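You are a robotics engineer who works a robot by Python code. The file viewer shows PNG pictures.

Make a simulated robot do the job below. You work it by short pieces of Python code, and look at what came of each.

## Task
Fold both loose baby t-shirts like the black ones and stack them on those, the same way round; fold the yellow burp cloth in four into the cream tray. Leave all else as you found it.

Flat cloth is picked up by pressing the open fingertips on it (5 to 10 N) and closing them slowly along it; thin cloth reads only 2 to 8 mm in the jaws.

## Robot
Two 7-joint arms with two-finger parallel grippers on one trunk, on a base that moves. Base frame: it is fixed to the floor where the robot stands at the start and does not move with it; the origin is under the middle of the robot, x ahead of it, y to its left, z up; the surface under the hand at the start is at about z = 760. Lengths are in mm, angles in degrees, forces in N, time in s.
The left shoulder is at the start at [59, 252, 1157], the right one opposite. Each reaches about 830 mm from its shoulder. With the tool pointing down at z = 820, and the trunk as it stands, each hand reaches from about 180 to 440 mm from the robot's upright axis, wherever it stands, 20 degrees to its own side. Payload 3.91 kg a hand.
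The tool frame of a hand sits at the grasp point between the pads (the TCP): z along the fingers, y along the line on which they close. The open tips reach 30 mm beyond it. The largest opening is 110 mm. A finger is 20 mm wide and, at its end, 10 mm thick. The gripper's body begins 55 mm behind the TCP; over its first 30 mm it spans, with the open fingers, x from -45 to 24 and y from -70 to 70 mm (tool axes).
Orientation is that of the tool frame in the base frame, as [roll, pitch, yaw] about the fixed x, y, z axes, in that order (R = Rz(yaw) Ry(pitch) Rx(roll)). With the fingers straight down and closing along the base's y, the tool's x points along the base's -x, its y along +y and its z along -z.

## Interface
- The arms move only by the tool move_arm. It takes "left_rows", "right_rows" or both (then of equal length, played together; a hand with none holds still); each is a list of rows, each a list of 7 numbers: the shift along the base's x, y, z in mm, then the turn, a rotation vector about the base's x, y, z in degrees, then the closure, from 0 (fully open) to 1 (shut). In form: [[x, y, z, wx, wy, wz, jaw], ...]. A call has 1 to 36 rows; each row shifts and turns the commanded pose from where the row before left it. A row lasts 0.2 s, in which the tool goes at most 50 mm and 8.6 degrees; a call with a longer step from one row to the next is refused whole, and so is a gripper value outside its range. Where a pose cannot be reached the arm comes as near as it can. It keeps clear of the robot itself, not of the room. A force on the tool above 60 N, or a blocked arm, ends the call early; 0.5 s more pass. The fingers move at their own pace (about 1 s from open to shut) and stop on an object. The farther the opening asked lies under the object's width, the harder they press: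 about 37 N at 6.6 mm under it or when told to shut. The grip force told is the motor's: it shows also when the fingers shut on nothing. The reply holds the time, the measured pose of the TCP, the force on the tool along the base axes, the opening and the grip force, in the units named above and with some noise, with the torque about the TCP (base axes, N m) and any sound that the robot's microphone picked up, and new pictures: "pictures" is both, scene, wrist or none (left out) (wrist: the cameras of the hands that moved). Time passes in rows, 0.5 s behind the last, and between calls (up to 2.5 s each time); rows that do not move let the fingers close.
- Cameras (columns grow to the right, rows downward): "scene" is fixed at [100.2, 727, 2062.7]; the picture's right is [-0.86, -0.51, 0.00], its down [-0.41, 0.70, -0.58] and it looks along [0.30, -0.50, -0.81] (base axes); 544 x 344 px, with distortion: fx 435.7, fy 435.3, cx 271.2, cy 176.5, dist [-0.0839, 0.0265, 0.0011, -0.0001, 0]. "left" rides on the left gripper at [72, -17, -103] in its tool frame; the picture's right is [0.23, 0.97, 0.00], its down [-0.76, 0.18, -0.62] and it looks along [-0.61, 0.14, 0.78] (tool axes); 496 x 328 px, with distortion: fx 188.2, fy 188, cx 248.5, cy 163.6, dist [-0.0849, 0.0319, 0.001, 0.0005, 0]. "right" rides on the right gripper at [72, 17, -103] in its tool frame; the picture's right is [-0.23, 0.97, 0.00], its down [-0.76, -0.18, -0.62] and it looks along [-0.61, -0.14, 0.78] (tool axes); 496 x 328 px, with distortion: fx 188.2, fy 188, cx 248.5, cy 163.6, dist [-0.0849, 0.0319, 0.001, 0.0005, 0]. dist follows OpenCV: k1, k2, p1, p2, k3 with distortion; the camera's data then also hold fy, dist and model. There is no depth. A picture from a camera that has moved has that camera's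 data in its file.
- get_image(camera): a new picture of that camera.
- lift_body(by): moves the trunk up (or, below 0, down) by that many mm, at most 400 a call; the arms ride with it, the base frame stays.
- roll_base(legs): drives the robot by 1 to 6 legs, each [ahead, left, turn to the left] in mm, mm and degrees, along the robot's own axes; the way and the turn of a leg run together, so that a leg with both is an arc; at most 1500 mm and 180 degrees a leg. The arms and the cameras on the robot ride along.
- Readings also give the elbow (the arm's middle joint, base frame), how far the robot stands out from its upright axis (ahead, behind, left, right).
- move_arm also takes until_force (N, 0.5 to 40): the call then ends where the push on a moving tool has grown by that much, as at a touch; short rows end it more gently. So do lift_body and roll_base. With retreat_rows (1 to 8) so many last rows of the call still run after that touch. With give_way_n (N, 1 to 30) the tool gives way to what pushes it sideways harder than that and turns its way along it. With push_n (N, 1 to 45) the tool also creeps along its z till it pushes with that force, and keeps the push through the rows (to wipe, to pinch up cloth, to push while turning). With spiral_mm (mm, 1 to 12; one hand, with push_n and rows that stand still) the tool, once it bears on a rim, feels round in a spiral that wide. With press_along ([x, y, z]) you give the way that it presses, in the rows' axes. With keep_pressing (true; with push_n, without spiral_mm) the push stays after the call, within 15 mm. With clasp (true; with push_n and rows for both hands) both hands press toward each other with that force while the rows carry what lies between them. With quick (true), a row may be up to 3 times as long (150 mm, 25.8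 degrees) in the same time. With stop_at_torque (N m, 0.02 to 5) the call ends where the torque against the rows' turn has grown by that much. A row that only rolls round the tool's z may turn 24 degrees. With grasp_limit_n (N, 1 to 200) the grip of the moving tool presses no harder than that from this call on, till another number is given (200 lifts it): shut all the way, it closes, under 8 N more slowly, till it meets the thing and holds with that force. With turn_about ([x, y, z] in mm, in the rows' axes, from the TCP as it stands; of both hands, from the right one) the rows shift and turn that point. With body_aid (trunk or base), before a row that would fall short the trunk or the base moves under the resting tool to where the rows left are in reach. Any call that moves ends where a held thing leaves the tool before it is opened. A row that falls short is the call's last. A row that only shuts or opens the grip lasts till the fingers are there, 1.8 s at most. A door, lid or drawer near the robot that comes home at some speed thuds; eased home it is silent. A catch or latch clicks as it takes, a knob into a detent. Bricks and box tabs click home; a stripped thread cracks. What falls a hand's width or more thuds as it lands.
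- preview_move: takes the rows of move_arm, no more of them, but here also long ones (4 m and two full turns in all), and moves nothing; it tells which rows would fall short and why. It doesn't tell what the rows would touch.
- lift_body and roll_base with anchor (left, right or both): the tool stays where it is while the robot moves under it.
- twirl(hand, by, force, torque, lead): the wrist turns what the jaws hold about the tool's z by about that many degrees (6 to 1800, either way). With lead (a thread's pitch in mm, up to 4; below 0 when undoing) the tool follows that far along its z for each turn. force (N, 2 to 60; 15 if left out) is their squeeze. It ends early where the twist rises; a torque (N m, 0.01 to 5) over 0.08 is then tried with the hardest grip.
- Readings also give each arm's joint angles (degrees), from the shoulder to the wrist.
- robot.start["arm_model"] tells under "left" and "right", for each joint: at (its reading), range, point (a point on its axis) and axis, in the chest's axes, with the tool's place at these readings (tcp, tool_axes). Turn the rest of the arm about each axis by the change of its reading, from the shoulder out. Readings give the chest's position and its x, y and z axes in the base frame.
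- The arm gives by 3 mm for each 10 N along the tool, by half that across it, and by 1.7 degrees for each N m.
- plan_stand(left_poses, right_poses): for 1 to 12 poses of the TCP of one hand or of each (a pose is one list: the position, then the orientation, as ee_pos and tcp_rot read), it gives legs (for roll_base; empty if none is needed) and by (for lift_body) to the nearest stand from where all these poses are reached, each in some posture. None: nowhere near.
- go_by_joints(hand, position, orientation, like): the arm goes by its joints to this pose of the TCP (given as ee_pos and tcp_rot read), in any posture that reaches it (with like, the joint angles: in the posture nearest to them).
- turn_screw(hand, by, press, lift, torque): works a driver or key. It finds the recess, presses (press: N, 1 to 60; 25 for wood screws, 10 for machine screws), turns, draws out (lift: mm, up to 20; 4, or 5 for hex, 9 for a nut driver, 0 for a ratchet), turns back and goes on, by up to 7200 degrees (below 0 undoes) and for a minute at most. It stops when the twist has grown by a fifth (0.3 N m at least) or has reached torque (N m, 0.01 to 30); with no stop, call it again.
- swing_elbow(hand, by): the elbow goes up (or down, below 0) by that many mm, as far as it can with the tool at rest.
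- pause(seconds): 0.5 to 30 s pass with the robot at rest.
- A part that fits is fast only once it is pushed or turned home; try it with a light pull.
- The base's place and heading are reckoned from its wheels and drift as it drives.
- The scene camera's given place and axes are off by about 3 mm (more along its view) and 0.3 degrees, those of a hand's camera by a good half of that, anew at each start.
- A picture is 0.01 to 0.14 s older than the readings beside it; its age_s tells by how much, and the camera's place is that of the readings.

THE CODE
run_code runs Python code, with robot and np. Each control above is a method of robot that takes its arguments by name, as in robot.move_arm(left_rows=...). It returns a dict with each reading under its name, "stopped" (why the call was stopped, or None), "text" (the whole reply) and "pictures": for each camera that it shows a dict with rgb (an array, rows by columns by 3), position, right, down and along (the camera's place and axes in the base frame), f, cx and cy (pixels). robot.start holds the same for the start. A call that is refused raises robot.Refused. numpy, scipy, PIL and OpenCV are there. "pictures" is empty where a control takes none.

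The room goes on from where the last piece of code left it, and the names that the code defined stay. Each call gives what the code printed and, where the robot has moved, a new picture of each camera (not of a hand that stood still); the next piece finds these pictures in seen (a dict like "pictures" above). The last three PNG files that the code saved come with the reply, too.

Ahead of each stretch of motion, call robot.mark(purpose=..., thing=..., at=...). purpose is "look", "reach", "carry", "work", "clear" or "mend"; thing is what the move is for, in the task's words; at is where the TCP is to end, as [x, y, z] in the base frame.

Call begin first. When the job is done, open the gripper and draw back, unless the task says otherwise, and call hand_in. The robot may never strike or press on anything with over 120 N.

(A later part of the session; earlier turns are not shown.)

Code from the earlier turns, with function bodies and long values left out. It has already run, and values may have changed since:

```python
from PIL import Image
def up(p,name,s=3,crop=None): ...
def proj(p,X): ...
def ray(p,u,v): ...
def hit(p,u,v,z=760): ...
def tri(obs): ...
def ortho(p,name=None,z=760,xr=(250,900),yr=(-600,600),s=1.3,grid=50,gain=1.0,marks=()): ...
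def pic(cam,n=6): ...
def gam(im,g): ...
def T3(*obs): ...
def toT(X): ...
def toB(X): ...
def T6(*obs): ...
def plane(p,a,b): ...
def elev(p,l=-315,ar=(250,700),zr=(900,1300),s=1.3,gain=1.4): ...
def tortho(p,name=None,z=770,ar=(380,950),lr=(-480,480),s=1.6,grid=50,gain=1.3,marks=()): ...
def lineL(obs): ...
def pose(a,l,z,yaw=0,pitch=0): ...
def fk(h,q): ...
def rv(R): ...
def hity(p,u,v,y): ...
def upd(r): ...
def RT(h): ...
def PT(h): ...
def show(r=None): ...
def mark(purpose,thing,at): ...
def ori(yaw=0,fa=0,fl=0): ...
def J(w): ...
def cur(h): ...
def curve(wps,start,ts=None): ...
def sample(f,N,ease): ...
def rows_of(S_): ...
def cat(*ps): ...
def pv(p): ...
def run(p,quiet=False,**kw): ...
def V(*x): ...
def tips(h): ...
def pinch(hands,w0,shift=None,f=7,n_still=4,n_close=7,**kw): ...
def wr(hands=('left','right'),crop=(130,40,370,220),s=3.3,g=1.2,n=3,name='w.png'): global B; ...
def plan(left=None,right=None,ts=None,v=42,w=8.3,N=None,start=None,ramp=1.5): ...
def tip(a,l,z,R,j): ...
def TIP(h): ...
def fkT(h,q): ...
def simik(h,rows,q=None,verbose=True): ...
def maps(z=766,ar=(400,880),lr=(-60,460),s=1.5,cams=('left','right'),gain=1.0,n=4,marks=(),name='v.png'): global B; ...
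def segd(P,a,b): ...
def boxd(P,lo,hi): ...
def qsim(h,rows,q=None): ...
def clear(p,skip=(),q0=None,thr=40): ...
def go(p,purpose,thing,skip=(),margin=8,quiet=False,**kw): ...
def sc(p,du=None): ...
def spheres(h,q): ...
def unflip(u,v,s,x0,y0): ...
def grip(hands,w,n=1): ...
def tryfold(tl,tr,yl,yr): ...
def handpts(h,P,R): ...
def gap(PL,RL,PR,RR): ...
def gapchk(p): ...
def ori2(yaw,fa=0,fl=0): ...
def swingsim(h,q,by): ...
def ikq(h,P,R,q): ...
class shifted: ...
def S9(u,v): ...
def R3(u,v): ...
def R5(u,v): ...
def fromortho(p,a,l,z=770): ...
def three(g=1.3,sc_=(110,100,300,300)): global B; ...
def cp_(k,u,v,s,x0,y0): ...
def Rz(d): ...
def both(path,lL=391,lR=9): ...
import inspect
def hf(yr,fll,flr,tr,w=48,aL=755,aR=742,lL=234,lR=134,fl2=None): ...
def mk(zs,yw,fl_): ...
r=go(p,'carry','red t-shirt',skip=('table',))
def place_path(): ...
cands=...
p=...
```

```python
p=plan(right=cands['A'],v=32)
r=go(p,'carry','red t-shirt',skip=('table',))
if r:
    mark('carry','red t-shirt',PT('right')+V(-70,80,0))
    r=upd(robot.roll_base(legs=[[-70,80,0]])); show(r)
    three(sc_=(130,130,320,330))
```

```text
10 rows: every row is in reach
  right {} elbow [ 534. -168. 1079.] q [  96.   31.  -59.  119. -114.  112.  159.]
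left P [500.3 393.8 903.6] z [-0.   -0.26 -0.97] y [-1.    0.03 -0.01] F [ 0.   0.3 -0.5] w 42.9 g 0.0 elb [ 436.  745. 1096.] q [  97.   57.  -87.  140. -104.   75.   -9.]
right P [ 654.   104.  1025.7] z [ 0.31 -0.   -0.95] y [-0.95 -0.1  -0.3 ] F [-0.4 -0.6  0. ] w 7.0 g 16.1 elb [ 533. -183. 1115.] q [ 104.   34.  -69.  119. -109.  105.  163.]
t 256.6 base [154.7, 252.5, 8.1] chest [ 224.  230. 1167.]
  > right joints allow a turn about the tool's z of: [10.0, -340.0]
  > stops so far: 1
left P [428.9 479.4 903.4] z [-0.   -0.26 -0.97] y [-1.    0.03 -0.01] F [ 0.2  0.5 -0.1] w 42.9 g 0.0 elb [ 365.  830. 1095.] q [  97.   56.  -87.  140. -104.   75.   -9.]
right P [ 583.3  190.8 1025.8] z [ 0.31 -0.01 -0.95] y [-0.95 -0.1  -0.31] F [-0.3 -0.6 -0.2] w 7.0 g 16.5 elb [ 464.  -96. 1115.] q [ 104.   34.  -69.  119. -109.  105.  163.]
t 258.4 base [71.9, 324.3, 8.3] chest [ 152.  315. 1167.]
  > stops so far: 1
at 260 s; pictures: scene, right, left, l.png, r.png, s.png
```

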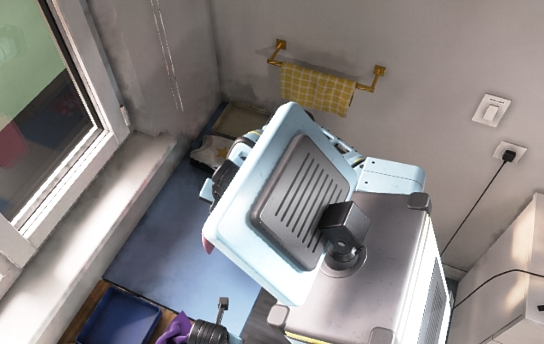

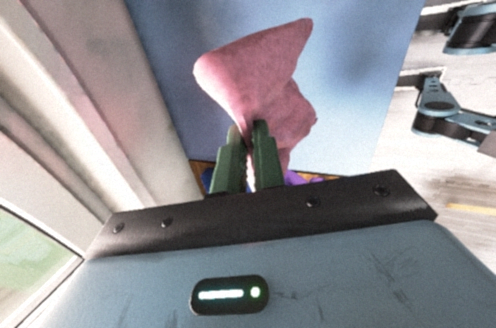

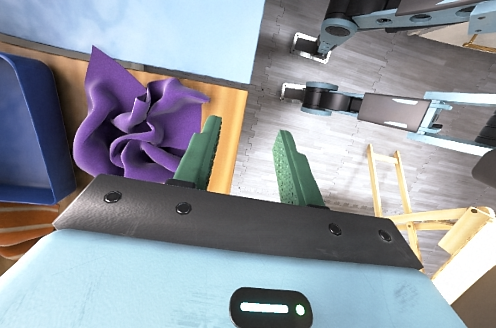

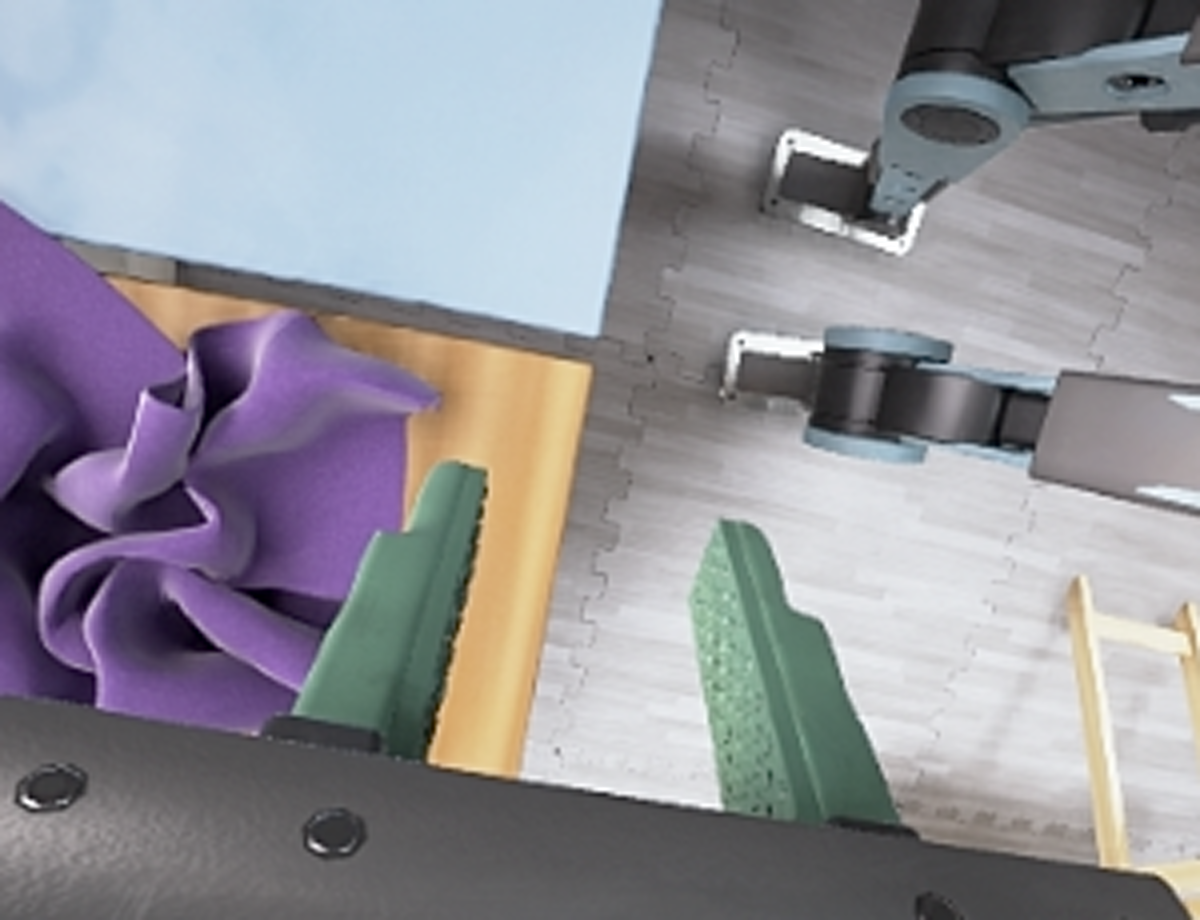

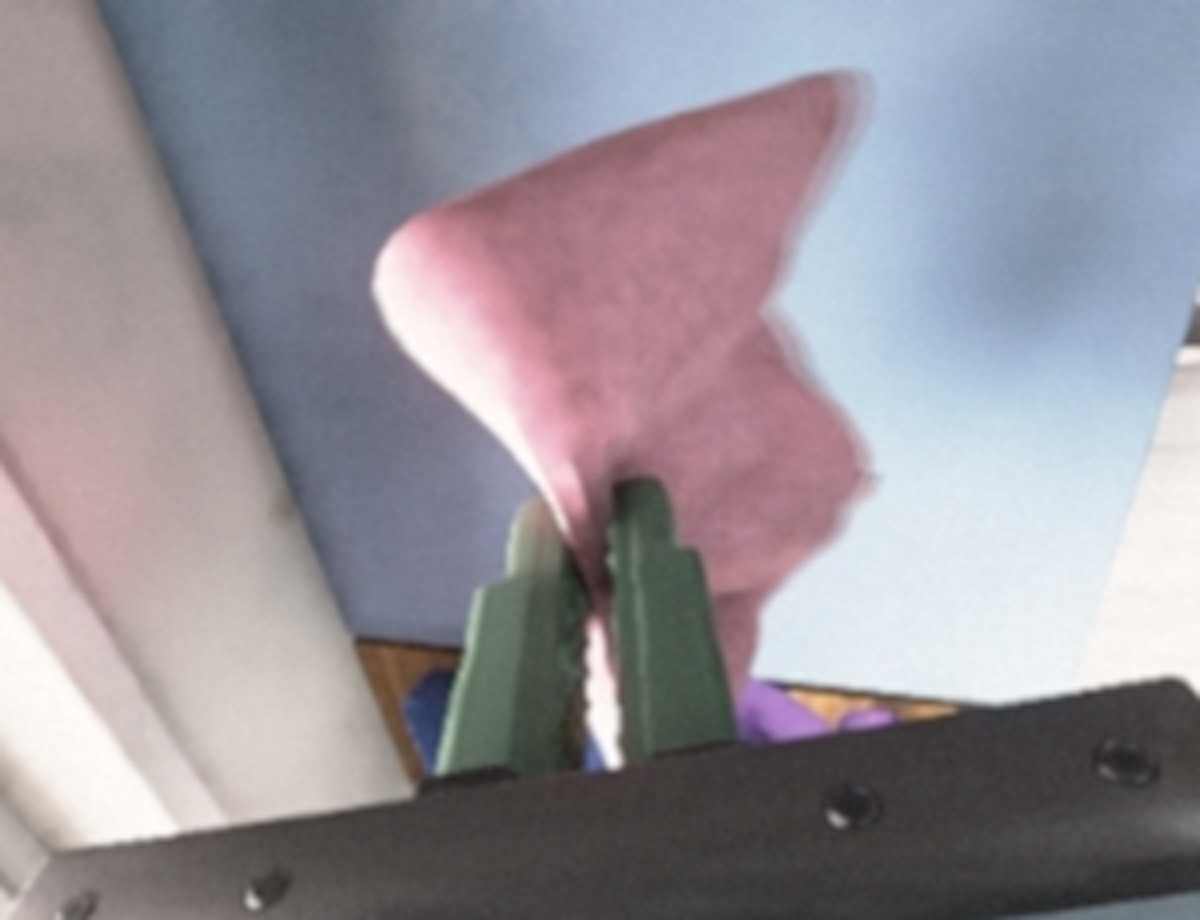

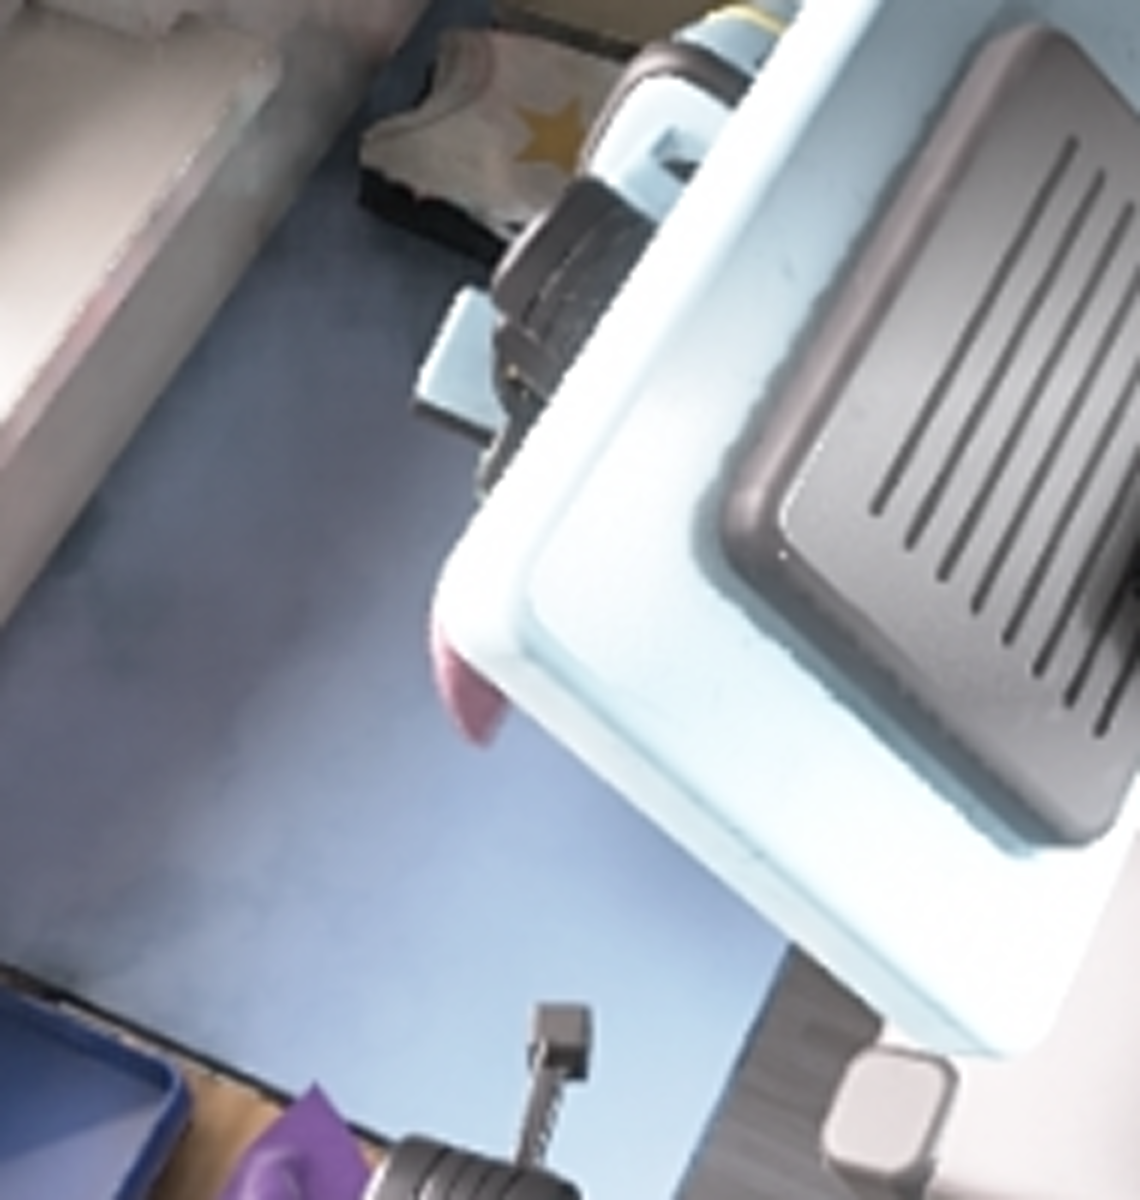

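```python
pl=pic('left',4); print('table corner',toT(hit(pl,252,84,759)).round())
p=plan(right=[tip(660,70,1018,ori(-267,24,-2),1),tip(745,-70,1024,ori(-271,32,-6),1),tip(826,-126,1020,ori(-272,42,-8),1)],v=36)
r=go(p,'carry','red t-shirt',skip=('table',))
if r:
    robot.pause(seconds=1.0)
    B={k:pic(k,3) for k in ('right','scene')}
    up(B['right'],'a.png',s=3.2,crop=(60,0,440,240)); up(B['scene'],'b.png',s=8,crop=(160,80,300,200))
    Image.fromarray(tortho(B['right'],None,z=825,ar=(640,920),lr=(-260,20),s=3)).save('v.png')
```

```text
table corner [424. 434. 759.]
13 rows: every row is in reach
  right {'cloth': (37, 'elbow', 9)} elbow [ 391. -187. 1120.] q [ 101.   54.  -65.   79. -125.   67.  117.]
left P [429.  479.2 903.5] z [-0.   -0.26 -0.97] y [-1.    0.03 -0.01] F [-0.3  0.1 -0.2] w 42.9 g 0.0 elb [ 365.  830. 1095.] q [  97.   56.  -87.  141. -104.   75.   -9.]
right P [ 806.3 -122.5 1041.3] z [ 0.67 -0.13 -0.73] y [-0.74 -0.02 -0.67] F [ 0.1 -0.3 -0.5] w 7.0 g 16.6 elb [ 391. -187. 1120.] q [ 101.   54.  -64.   79. -125.   67.  117.]
t 263.8 base [71.7, 324.5, 8.3] chest [ 153.  315. 1166.]
  > right joints allow a turn about the tool's z of: [60.0, -300.0]
  > stops so far: 1
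at 266 s; pictures: scene, right, a.png, b.png, v.png
```

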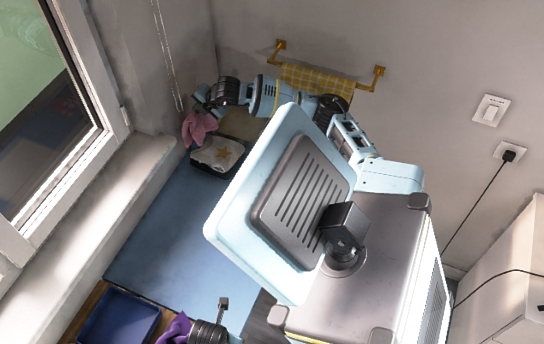

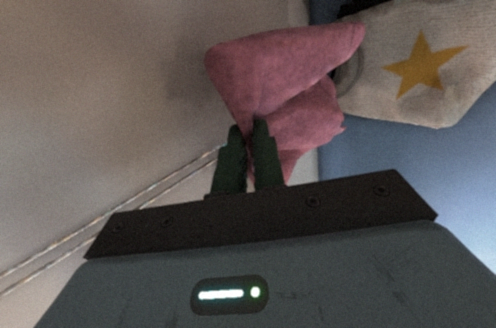

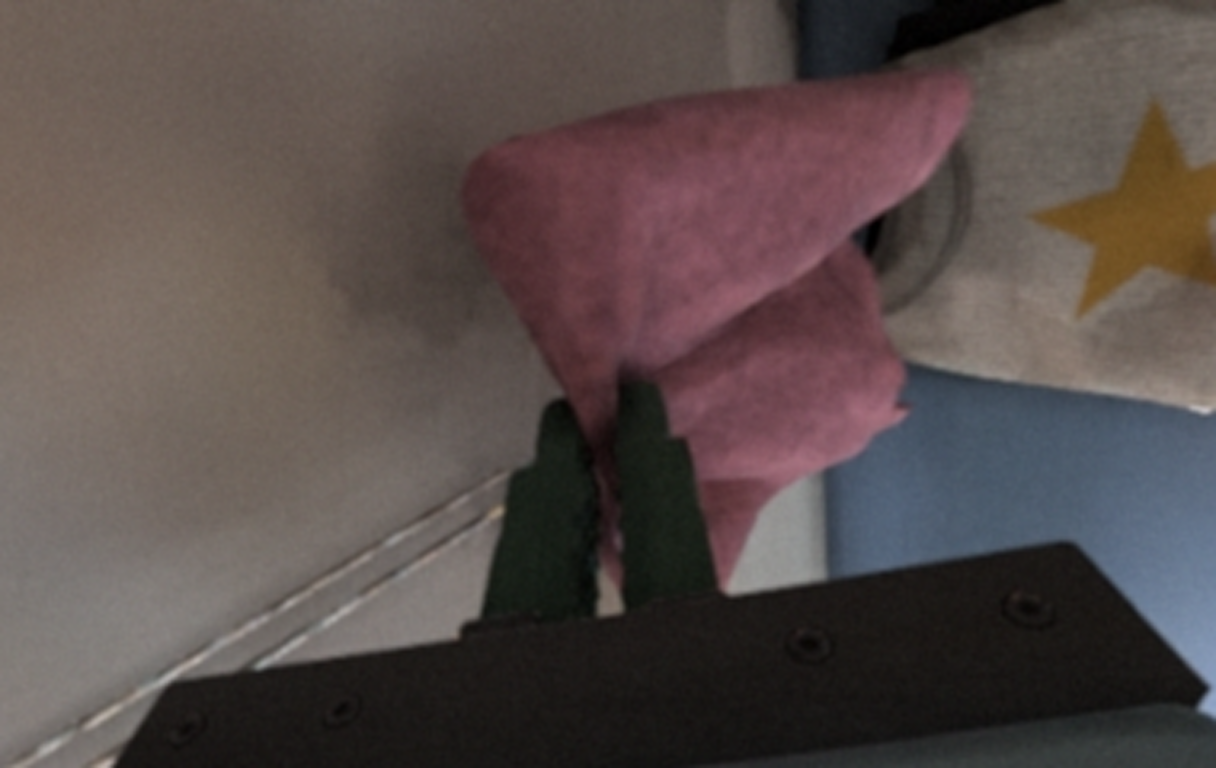

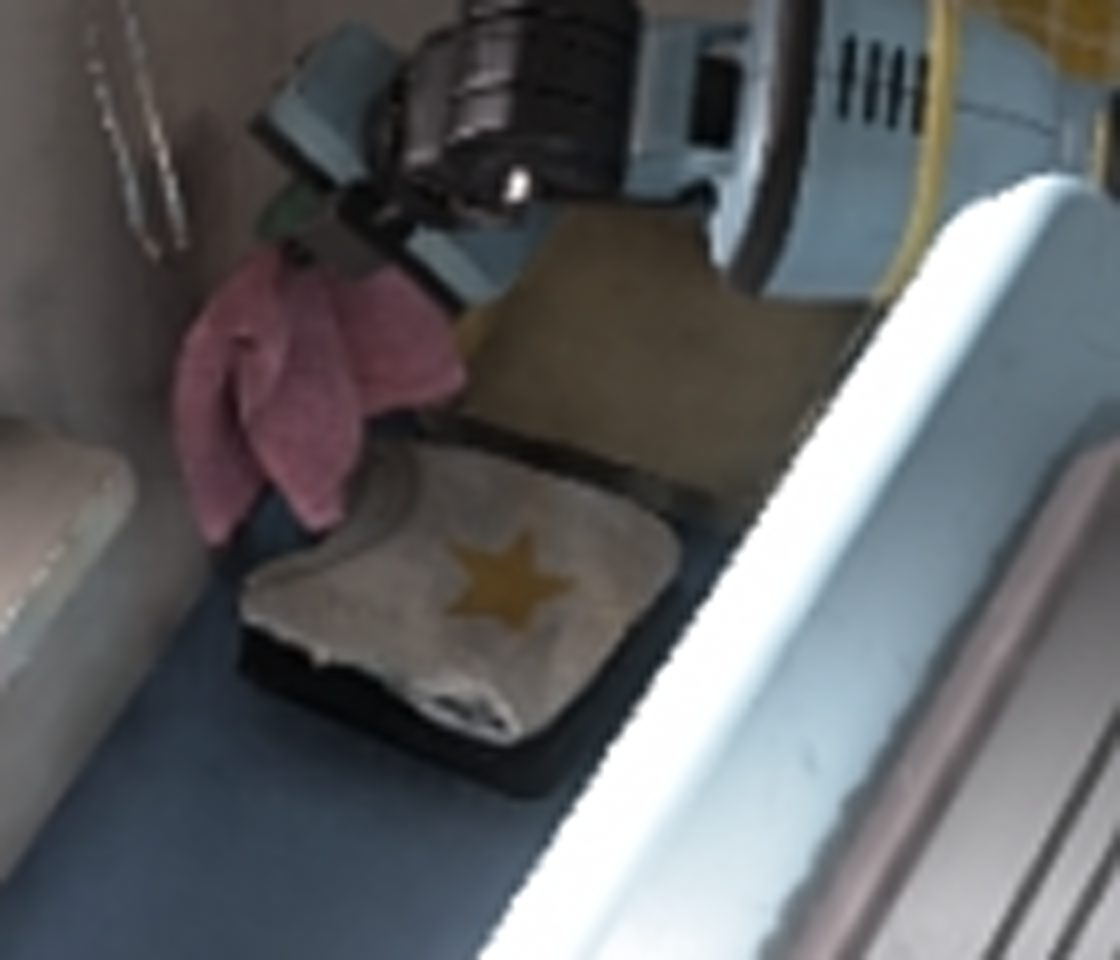

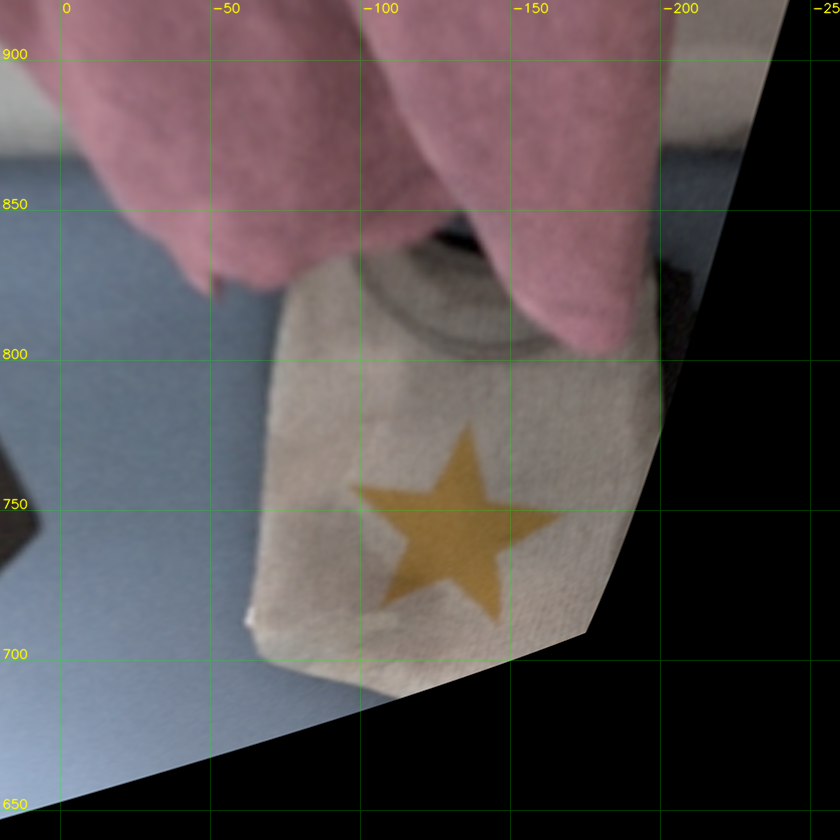

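```python
S=sc(B['scene']); Rr=B['right']
for nm,a,b in [('hem R',(968,90),(462,380)),('hem L',(905,400),(322,528)),('star top',(1157,100),(447,537)),('star L',(1080,315),(447,613)),('star tip far',(1030,215),(447,537))]:
    X,e=tri([(Rr,a[0]/3.2+60,a[1]/3.2),(S,b[0]/8+160,b[1]/8+80)]); print(nm,toT(X).round(),e)
for z in (860,880,900): print('collar L at z',z,toT(hit(S,186.9,147.8,z)).round())
Image.fromarray(tortho(S,None,z=822,ar=(640,920),lr=(-420,20),s=2.6,gain=1.8)).save('v.png')
```

```text
hem R [ 781. -181.  905.] [1.0, 1.0]
hem L [800. -86. 897.] [2.6, 2.6]
star top [ 764. -158.  829.] [19.2, 19.2]
star L [ 755. -102.  842.] [0.7, 0.7]
star tip far [ 774. -139.  846.] [0.3, 0.3]
collar L at z 860 [862. -86. 860.]
collar L at z 880 [851. -73. 880.]
collar L at z 900 [840. -59. 900.]
at 266 s; pictures: v.png
```

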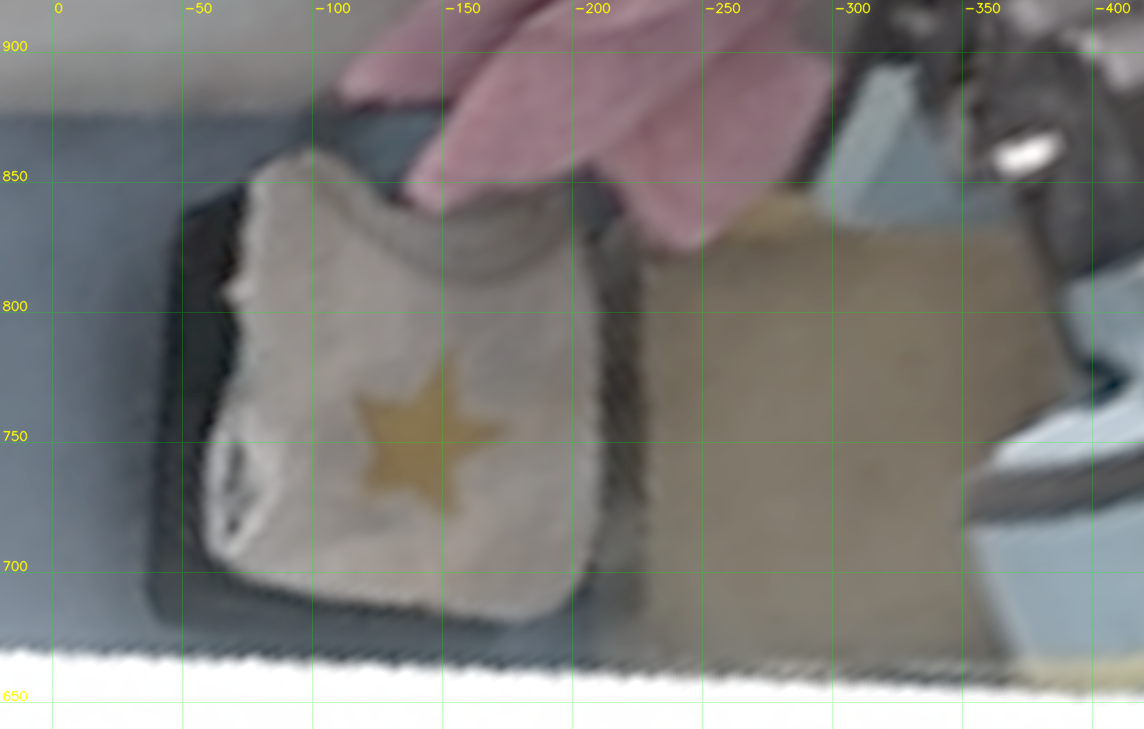

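```python
p=plan(right=[tip(843,-131,1000,ori(-272,54,-9),1),tip(862,-131,975,ori(-272,61,-10),1),tip(865,-131,950,ori(-272,61,-10),1)],v=22)
r=go(p,'carry','red t-shirt onto the stack',skip=('table',))
if r:
    B={k:pic(k,3) for k in ('right','scene')}
    up(B['right'],'a.png',s=3.2,crop=(60,0,440,240)); up(B['scene'],'b.png',s=8,crop=(160,80,300,200))
```

```text
6 rows: every row is in reach
  right {} elbow [ 378. -185. 1067.] q [  87.   53.  -65.   78. -151.   40.  135.]
left P [429.  479.3 903.2] z [-0.   -0.26 -0.97] y [-1.    0.03 -0.  ] F [-0.1 -0.1 -0.1] w 42.9 g 0.1 elb [ 364.  830. 1096.] q [  96.   56.  -87.  140. -104.   75.   -9.]
right P [ 839.1 -126.   964.3] z [ 0.87 -0.15 -0.47] y [-0.48 -0.05 -0.87] F [-0.1 -0.7 -0.4] w 7.0 g 16.2 elb [ 378. -185. 1067.] q [  87.   53.  -64.   78. -151.   40.  136.]
t 267.7 base [71.7, 324.5, 8.3] chest [ 153.  315. 1167.]
  > right joints allow a turn about the tool's z of: [80.0, -360.0]
  > stops so far: 1
at 269 s; pictures: scene, right, a.png, b.png
```

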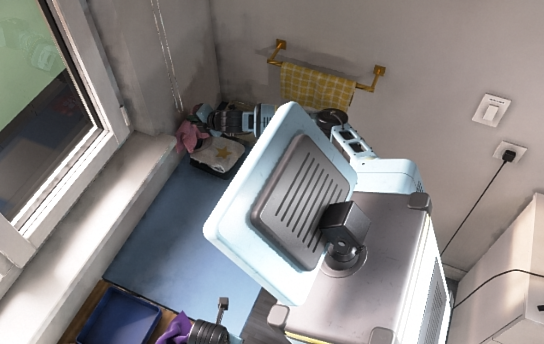

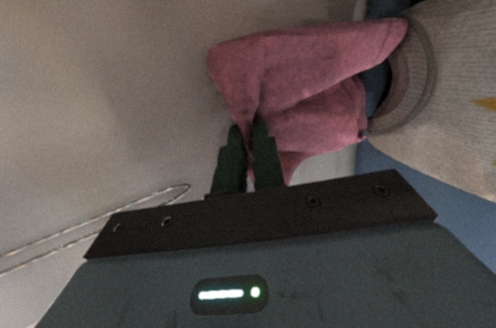

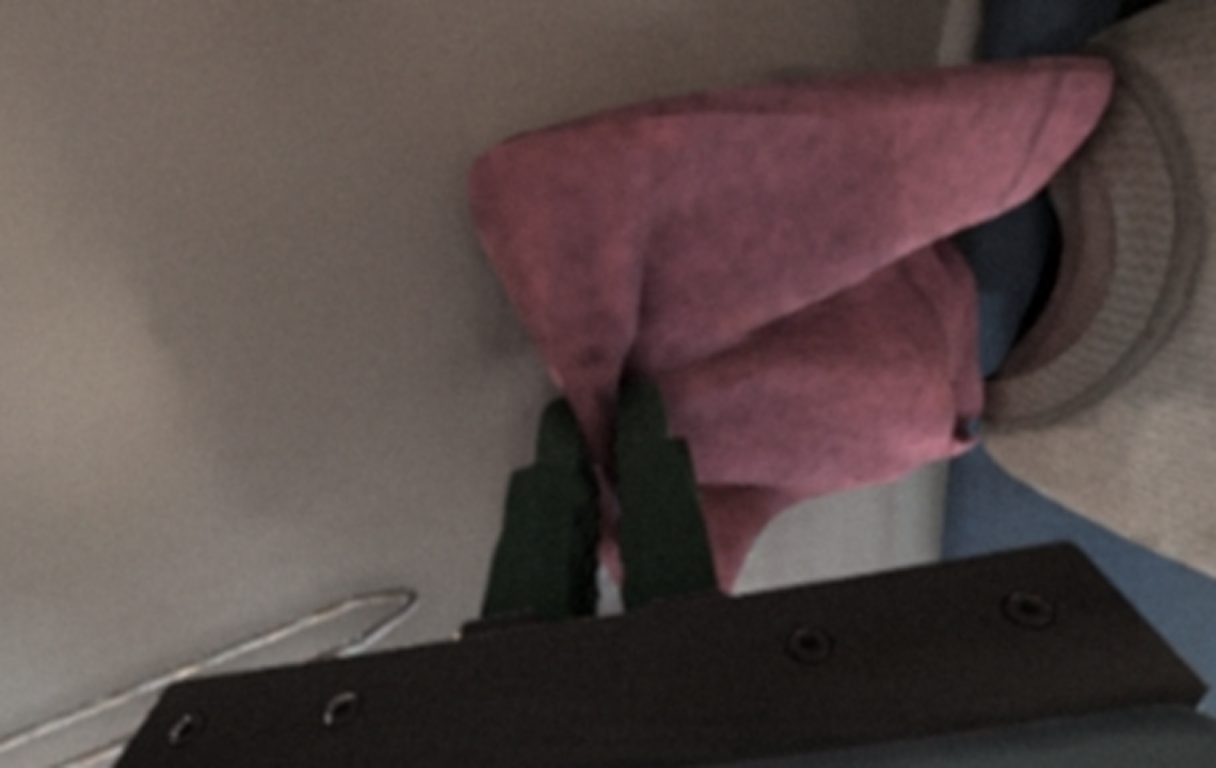

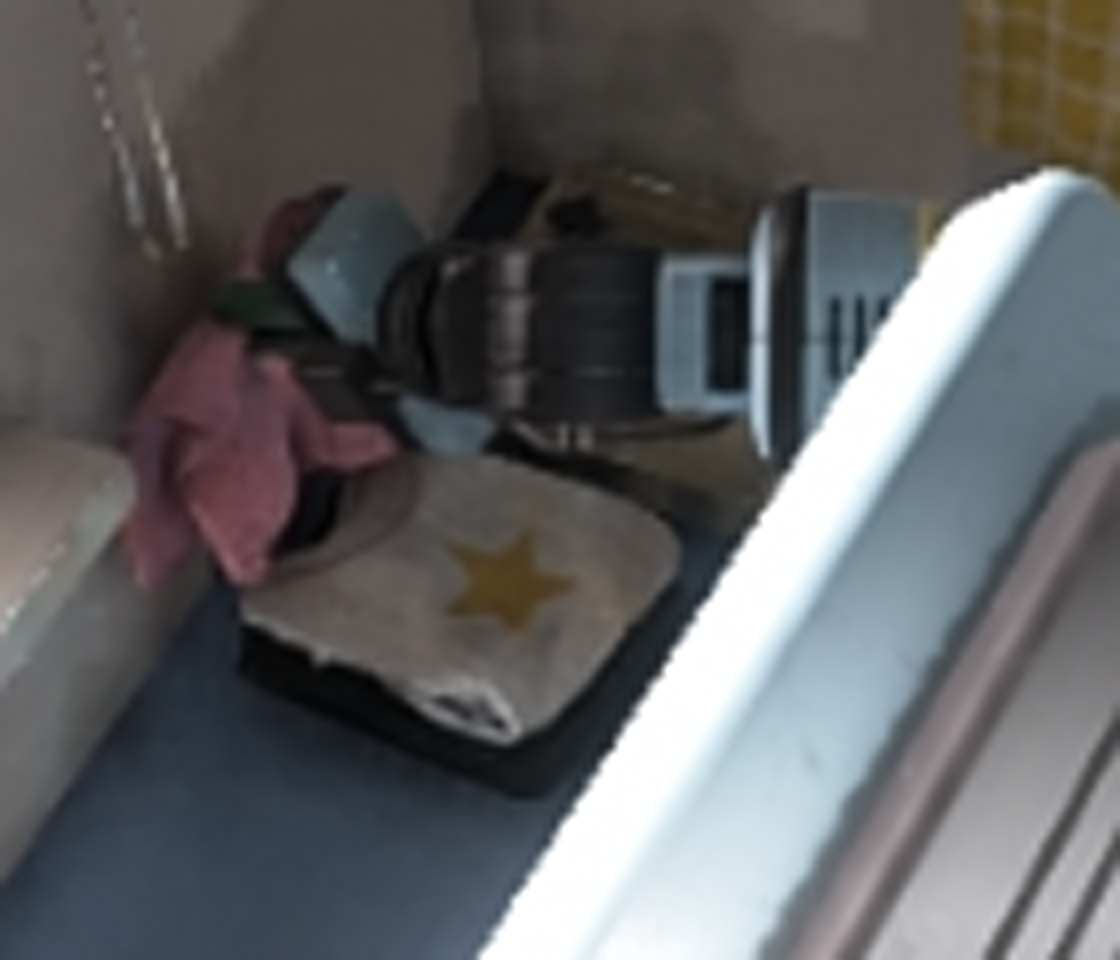

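```python
p=plan(right=[tip(856,-131,936,ori(-272,59,-10),1),tip(815,-131,915,ori(-272,50,-12),1),tip(760,-131,890,ori(-272,38,-14),1),tip(708,-131,861,ori(-272,27,-14),1)],v=24)
r=go(p,'carry','red t-shirt onto the stack',skip=('table',))
if r:
    B={k:pic(k,3) for k in ('right','scene')}
    up(B['right'],'a.png',s=3.2,crop=(60,0,440,240)); up(B['scene'],'b.png',s=8,crop=(160,80,300,200))
    Image.fromarray(tortho(B['right'],None,z=852,ar=(640,920),lr=(-260,20),s=3)).save('v.png')
```

```text
9 rows: every row is in reach
  right {'cloth': (22, 'elbow', 9)} elbow [ 335. -219. 1083.] q [  86.   63.  -70.   97. -131.   71.  130.]
left P [429.  479.3 903.4] z [-0.   -0.26 -0.97] y [-1.    0.03 -0.01] F [-0.2 -0.2 -0.1] w 42.9 g 0.0 elb [ 364.  830. 1096.] q [  97.   56.  -87.  140. -104.   75.   -9.]
right P [ 694.7 -124.9  887.4] z [ 0.45 -0.23 -0.86] y [-0.89 -0.02 -0.46] F [ 0.2 -0.5  0.2] w 6.7 g 15.7 elb [ 334. -219. 1081.] q [  85.   63.  -69.   96. -131.   71.  129.]
t 271.3 base [71.7, 324.5, 8.3] chest [ 153.  315. 1167.]
  > right joints allow a turn about the tool's z of: [80.0, -310.0]
  > stops so far: 1
at 271 s; pictures: scene, right, a.png, b.png, v.png
```

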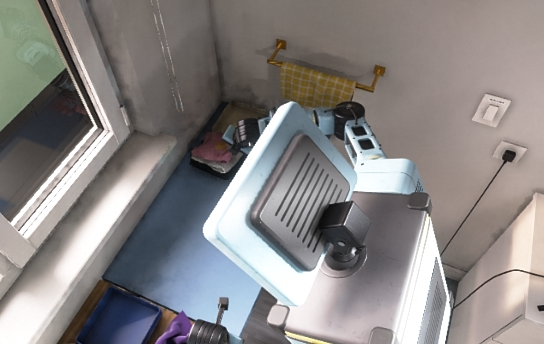

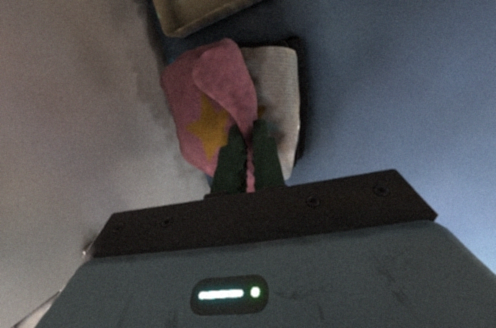

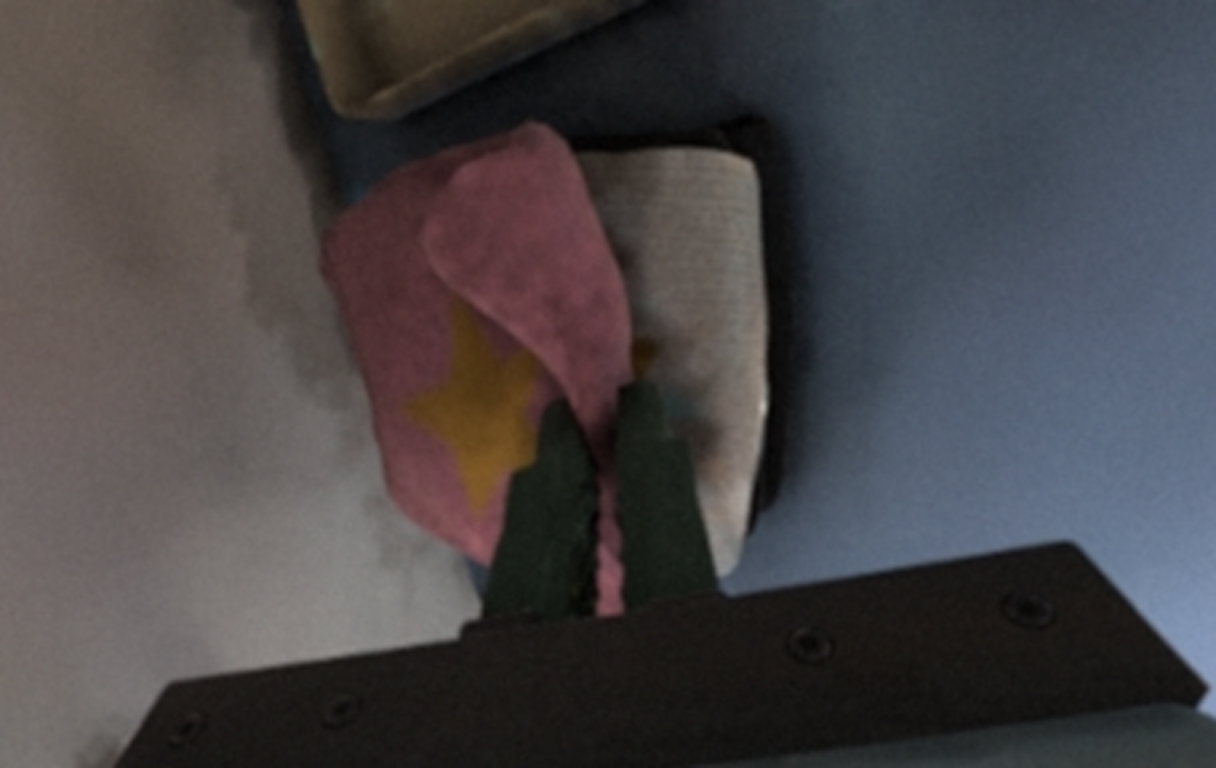

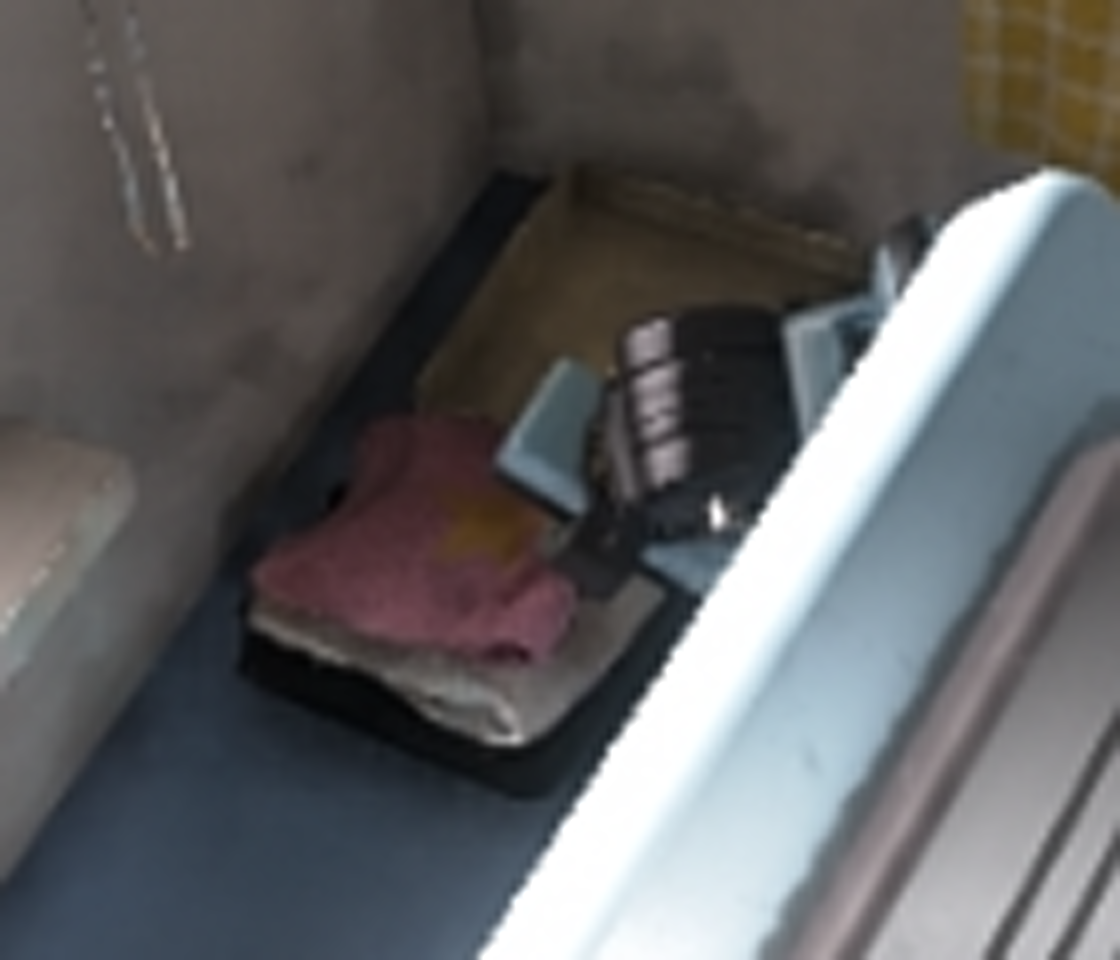

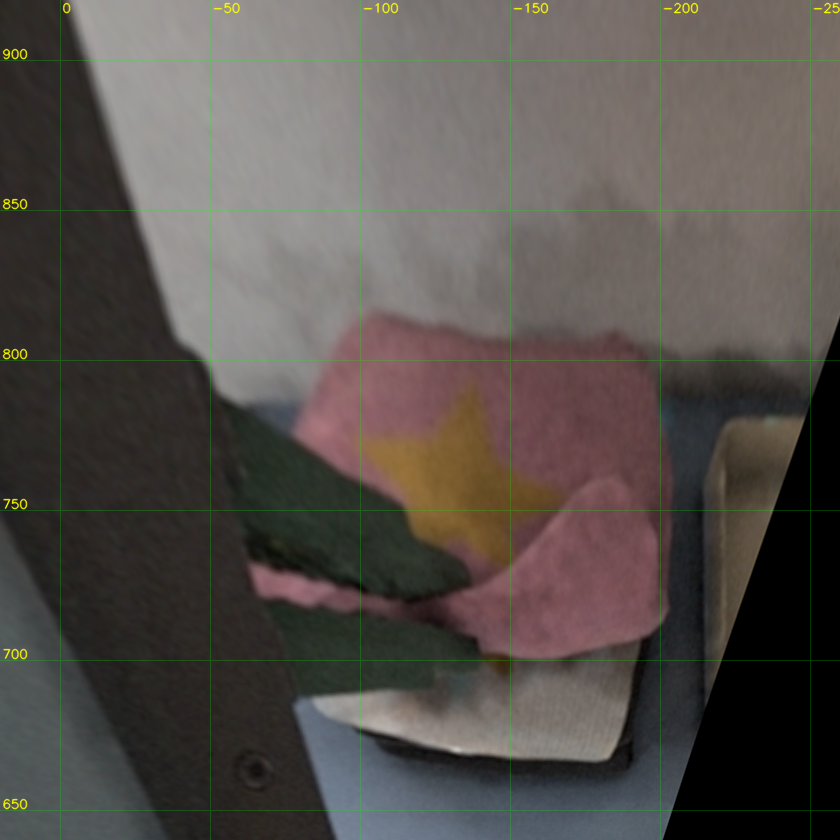

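```python
p1=plan(right=[tip(707,-131,857,ori(-272,26,-14),J(14)),tip(702,-131,857,ori(-272,25,-14),J(24)),tip(686,-131,860,ori(-272,21,-14),J(26)),tip(668,-130,868,ori(-272,16,-14),J(26))],N=6,ramp=0)
st={'right':tip(668,-130,868,ori(-272,16,-14),J(26))}
p2=plan(right=[tip(672,-110,920,ori(-268,14,-14),J(34)),tip(690,-70,975,ori(-255,14,-12),J(44))],start=st)
r=go(cat(p1,p2),'clear','red t-shirt',skip=('table',))
if r:
    B={k:pic(k,4) for k in ('right','scene')}
    up(B['right'],'a.png',s=3.2,crop=(60,0,440,240)); up(B['scene'],'b.png',s=8,crop=(160,80,300,200))
    Image.fromarray(tortho(B['right'],None,z=852,ar=(640,920),lr=(-260,20),s=3,gain=1.6)).save('v.png')
```

```text
11 rows: every row is in reach
  right {'rail': (38, 'elbow', 6), 'cloth': (20, 'elbow', 6)} elbow [ 386. -192. 1120.] q [ 101.   55.  -67.   96. -115.   99.  111.]
left P [428.9 479.1 903.4] z [-0.   -0.26 -0.97] y [-1.    0.03 -0.01] F [-0.3  0.4 -0.3] w 42.9 g 0.0 elb [ 365.  830. 1095.] q [  97.   57.  -87.  141. -104.   75.   -9.]
right P [ 682.2  -63.2 1003.7] z [ 0.25 -0.21 -0.95] y [-0.94 -0.27 -0.18] F [-0.  -0.3  0.2] w 42.9 g 0.0 elb [ 385. -192. 1120.] q [ 102.   55.  -67.   97. -115.   99.  111.]
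t 274.1 base [71.7, 324.5, 8.3] chest [ 153.  315. 1166.]
  > right joints allow a turn about the tool's z of: [60.0, -280.0]
  > stops so far: 1
at 274 s; pictures: scene, right, a.png, b.png, v.png
```

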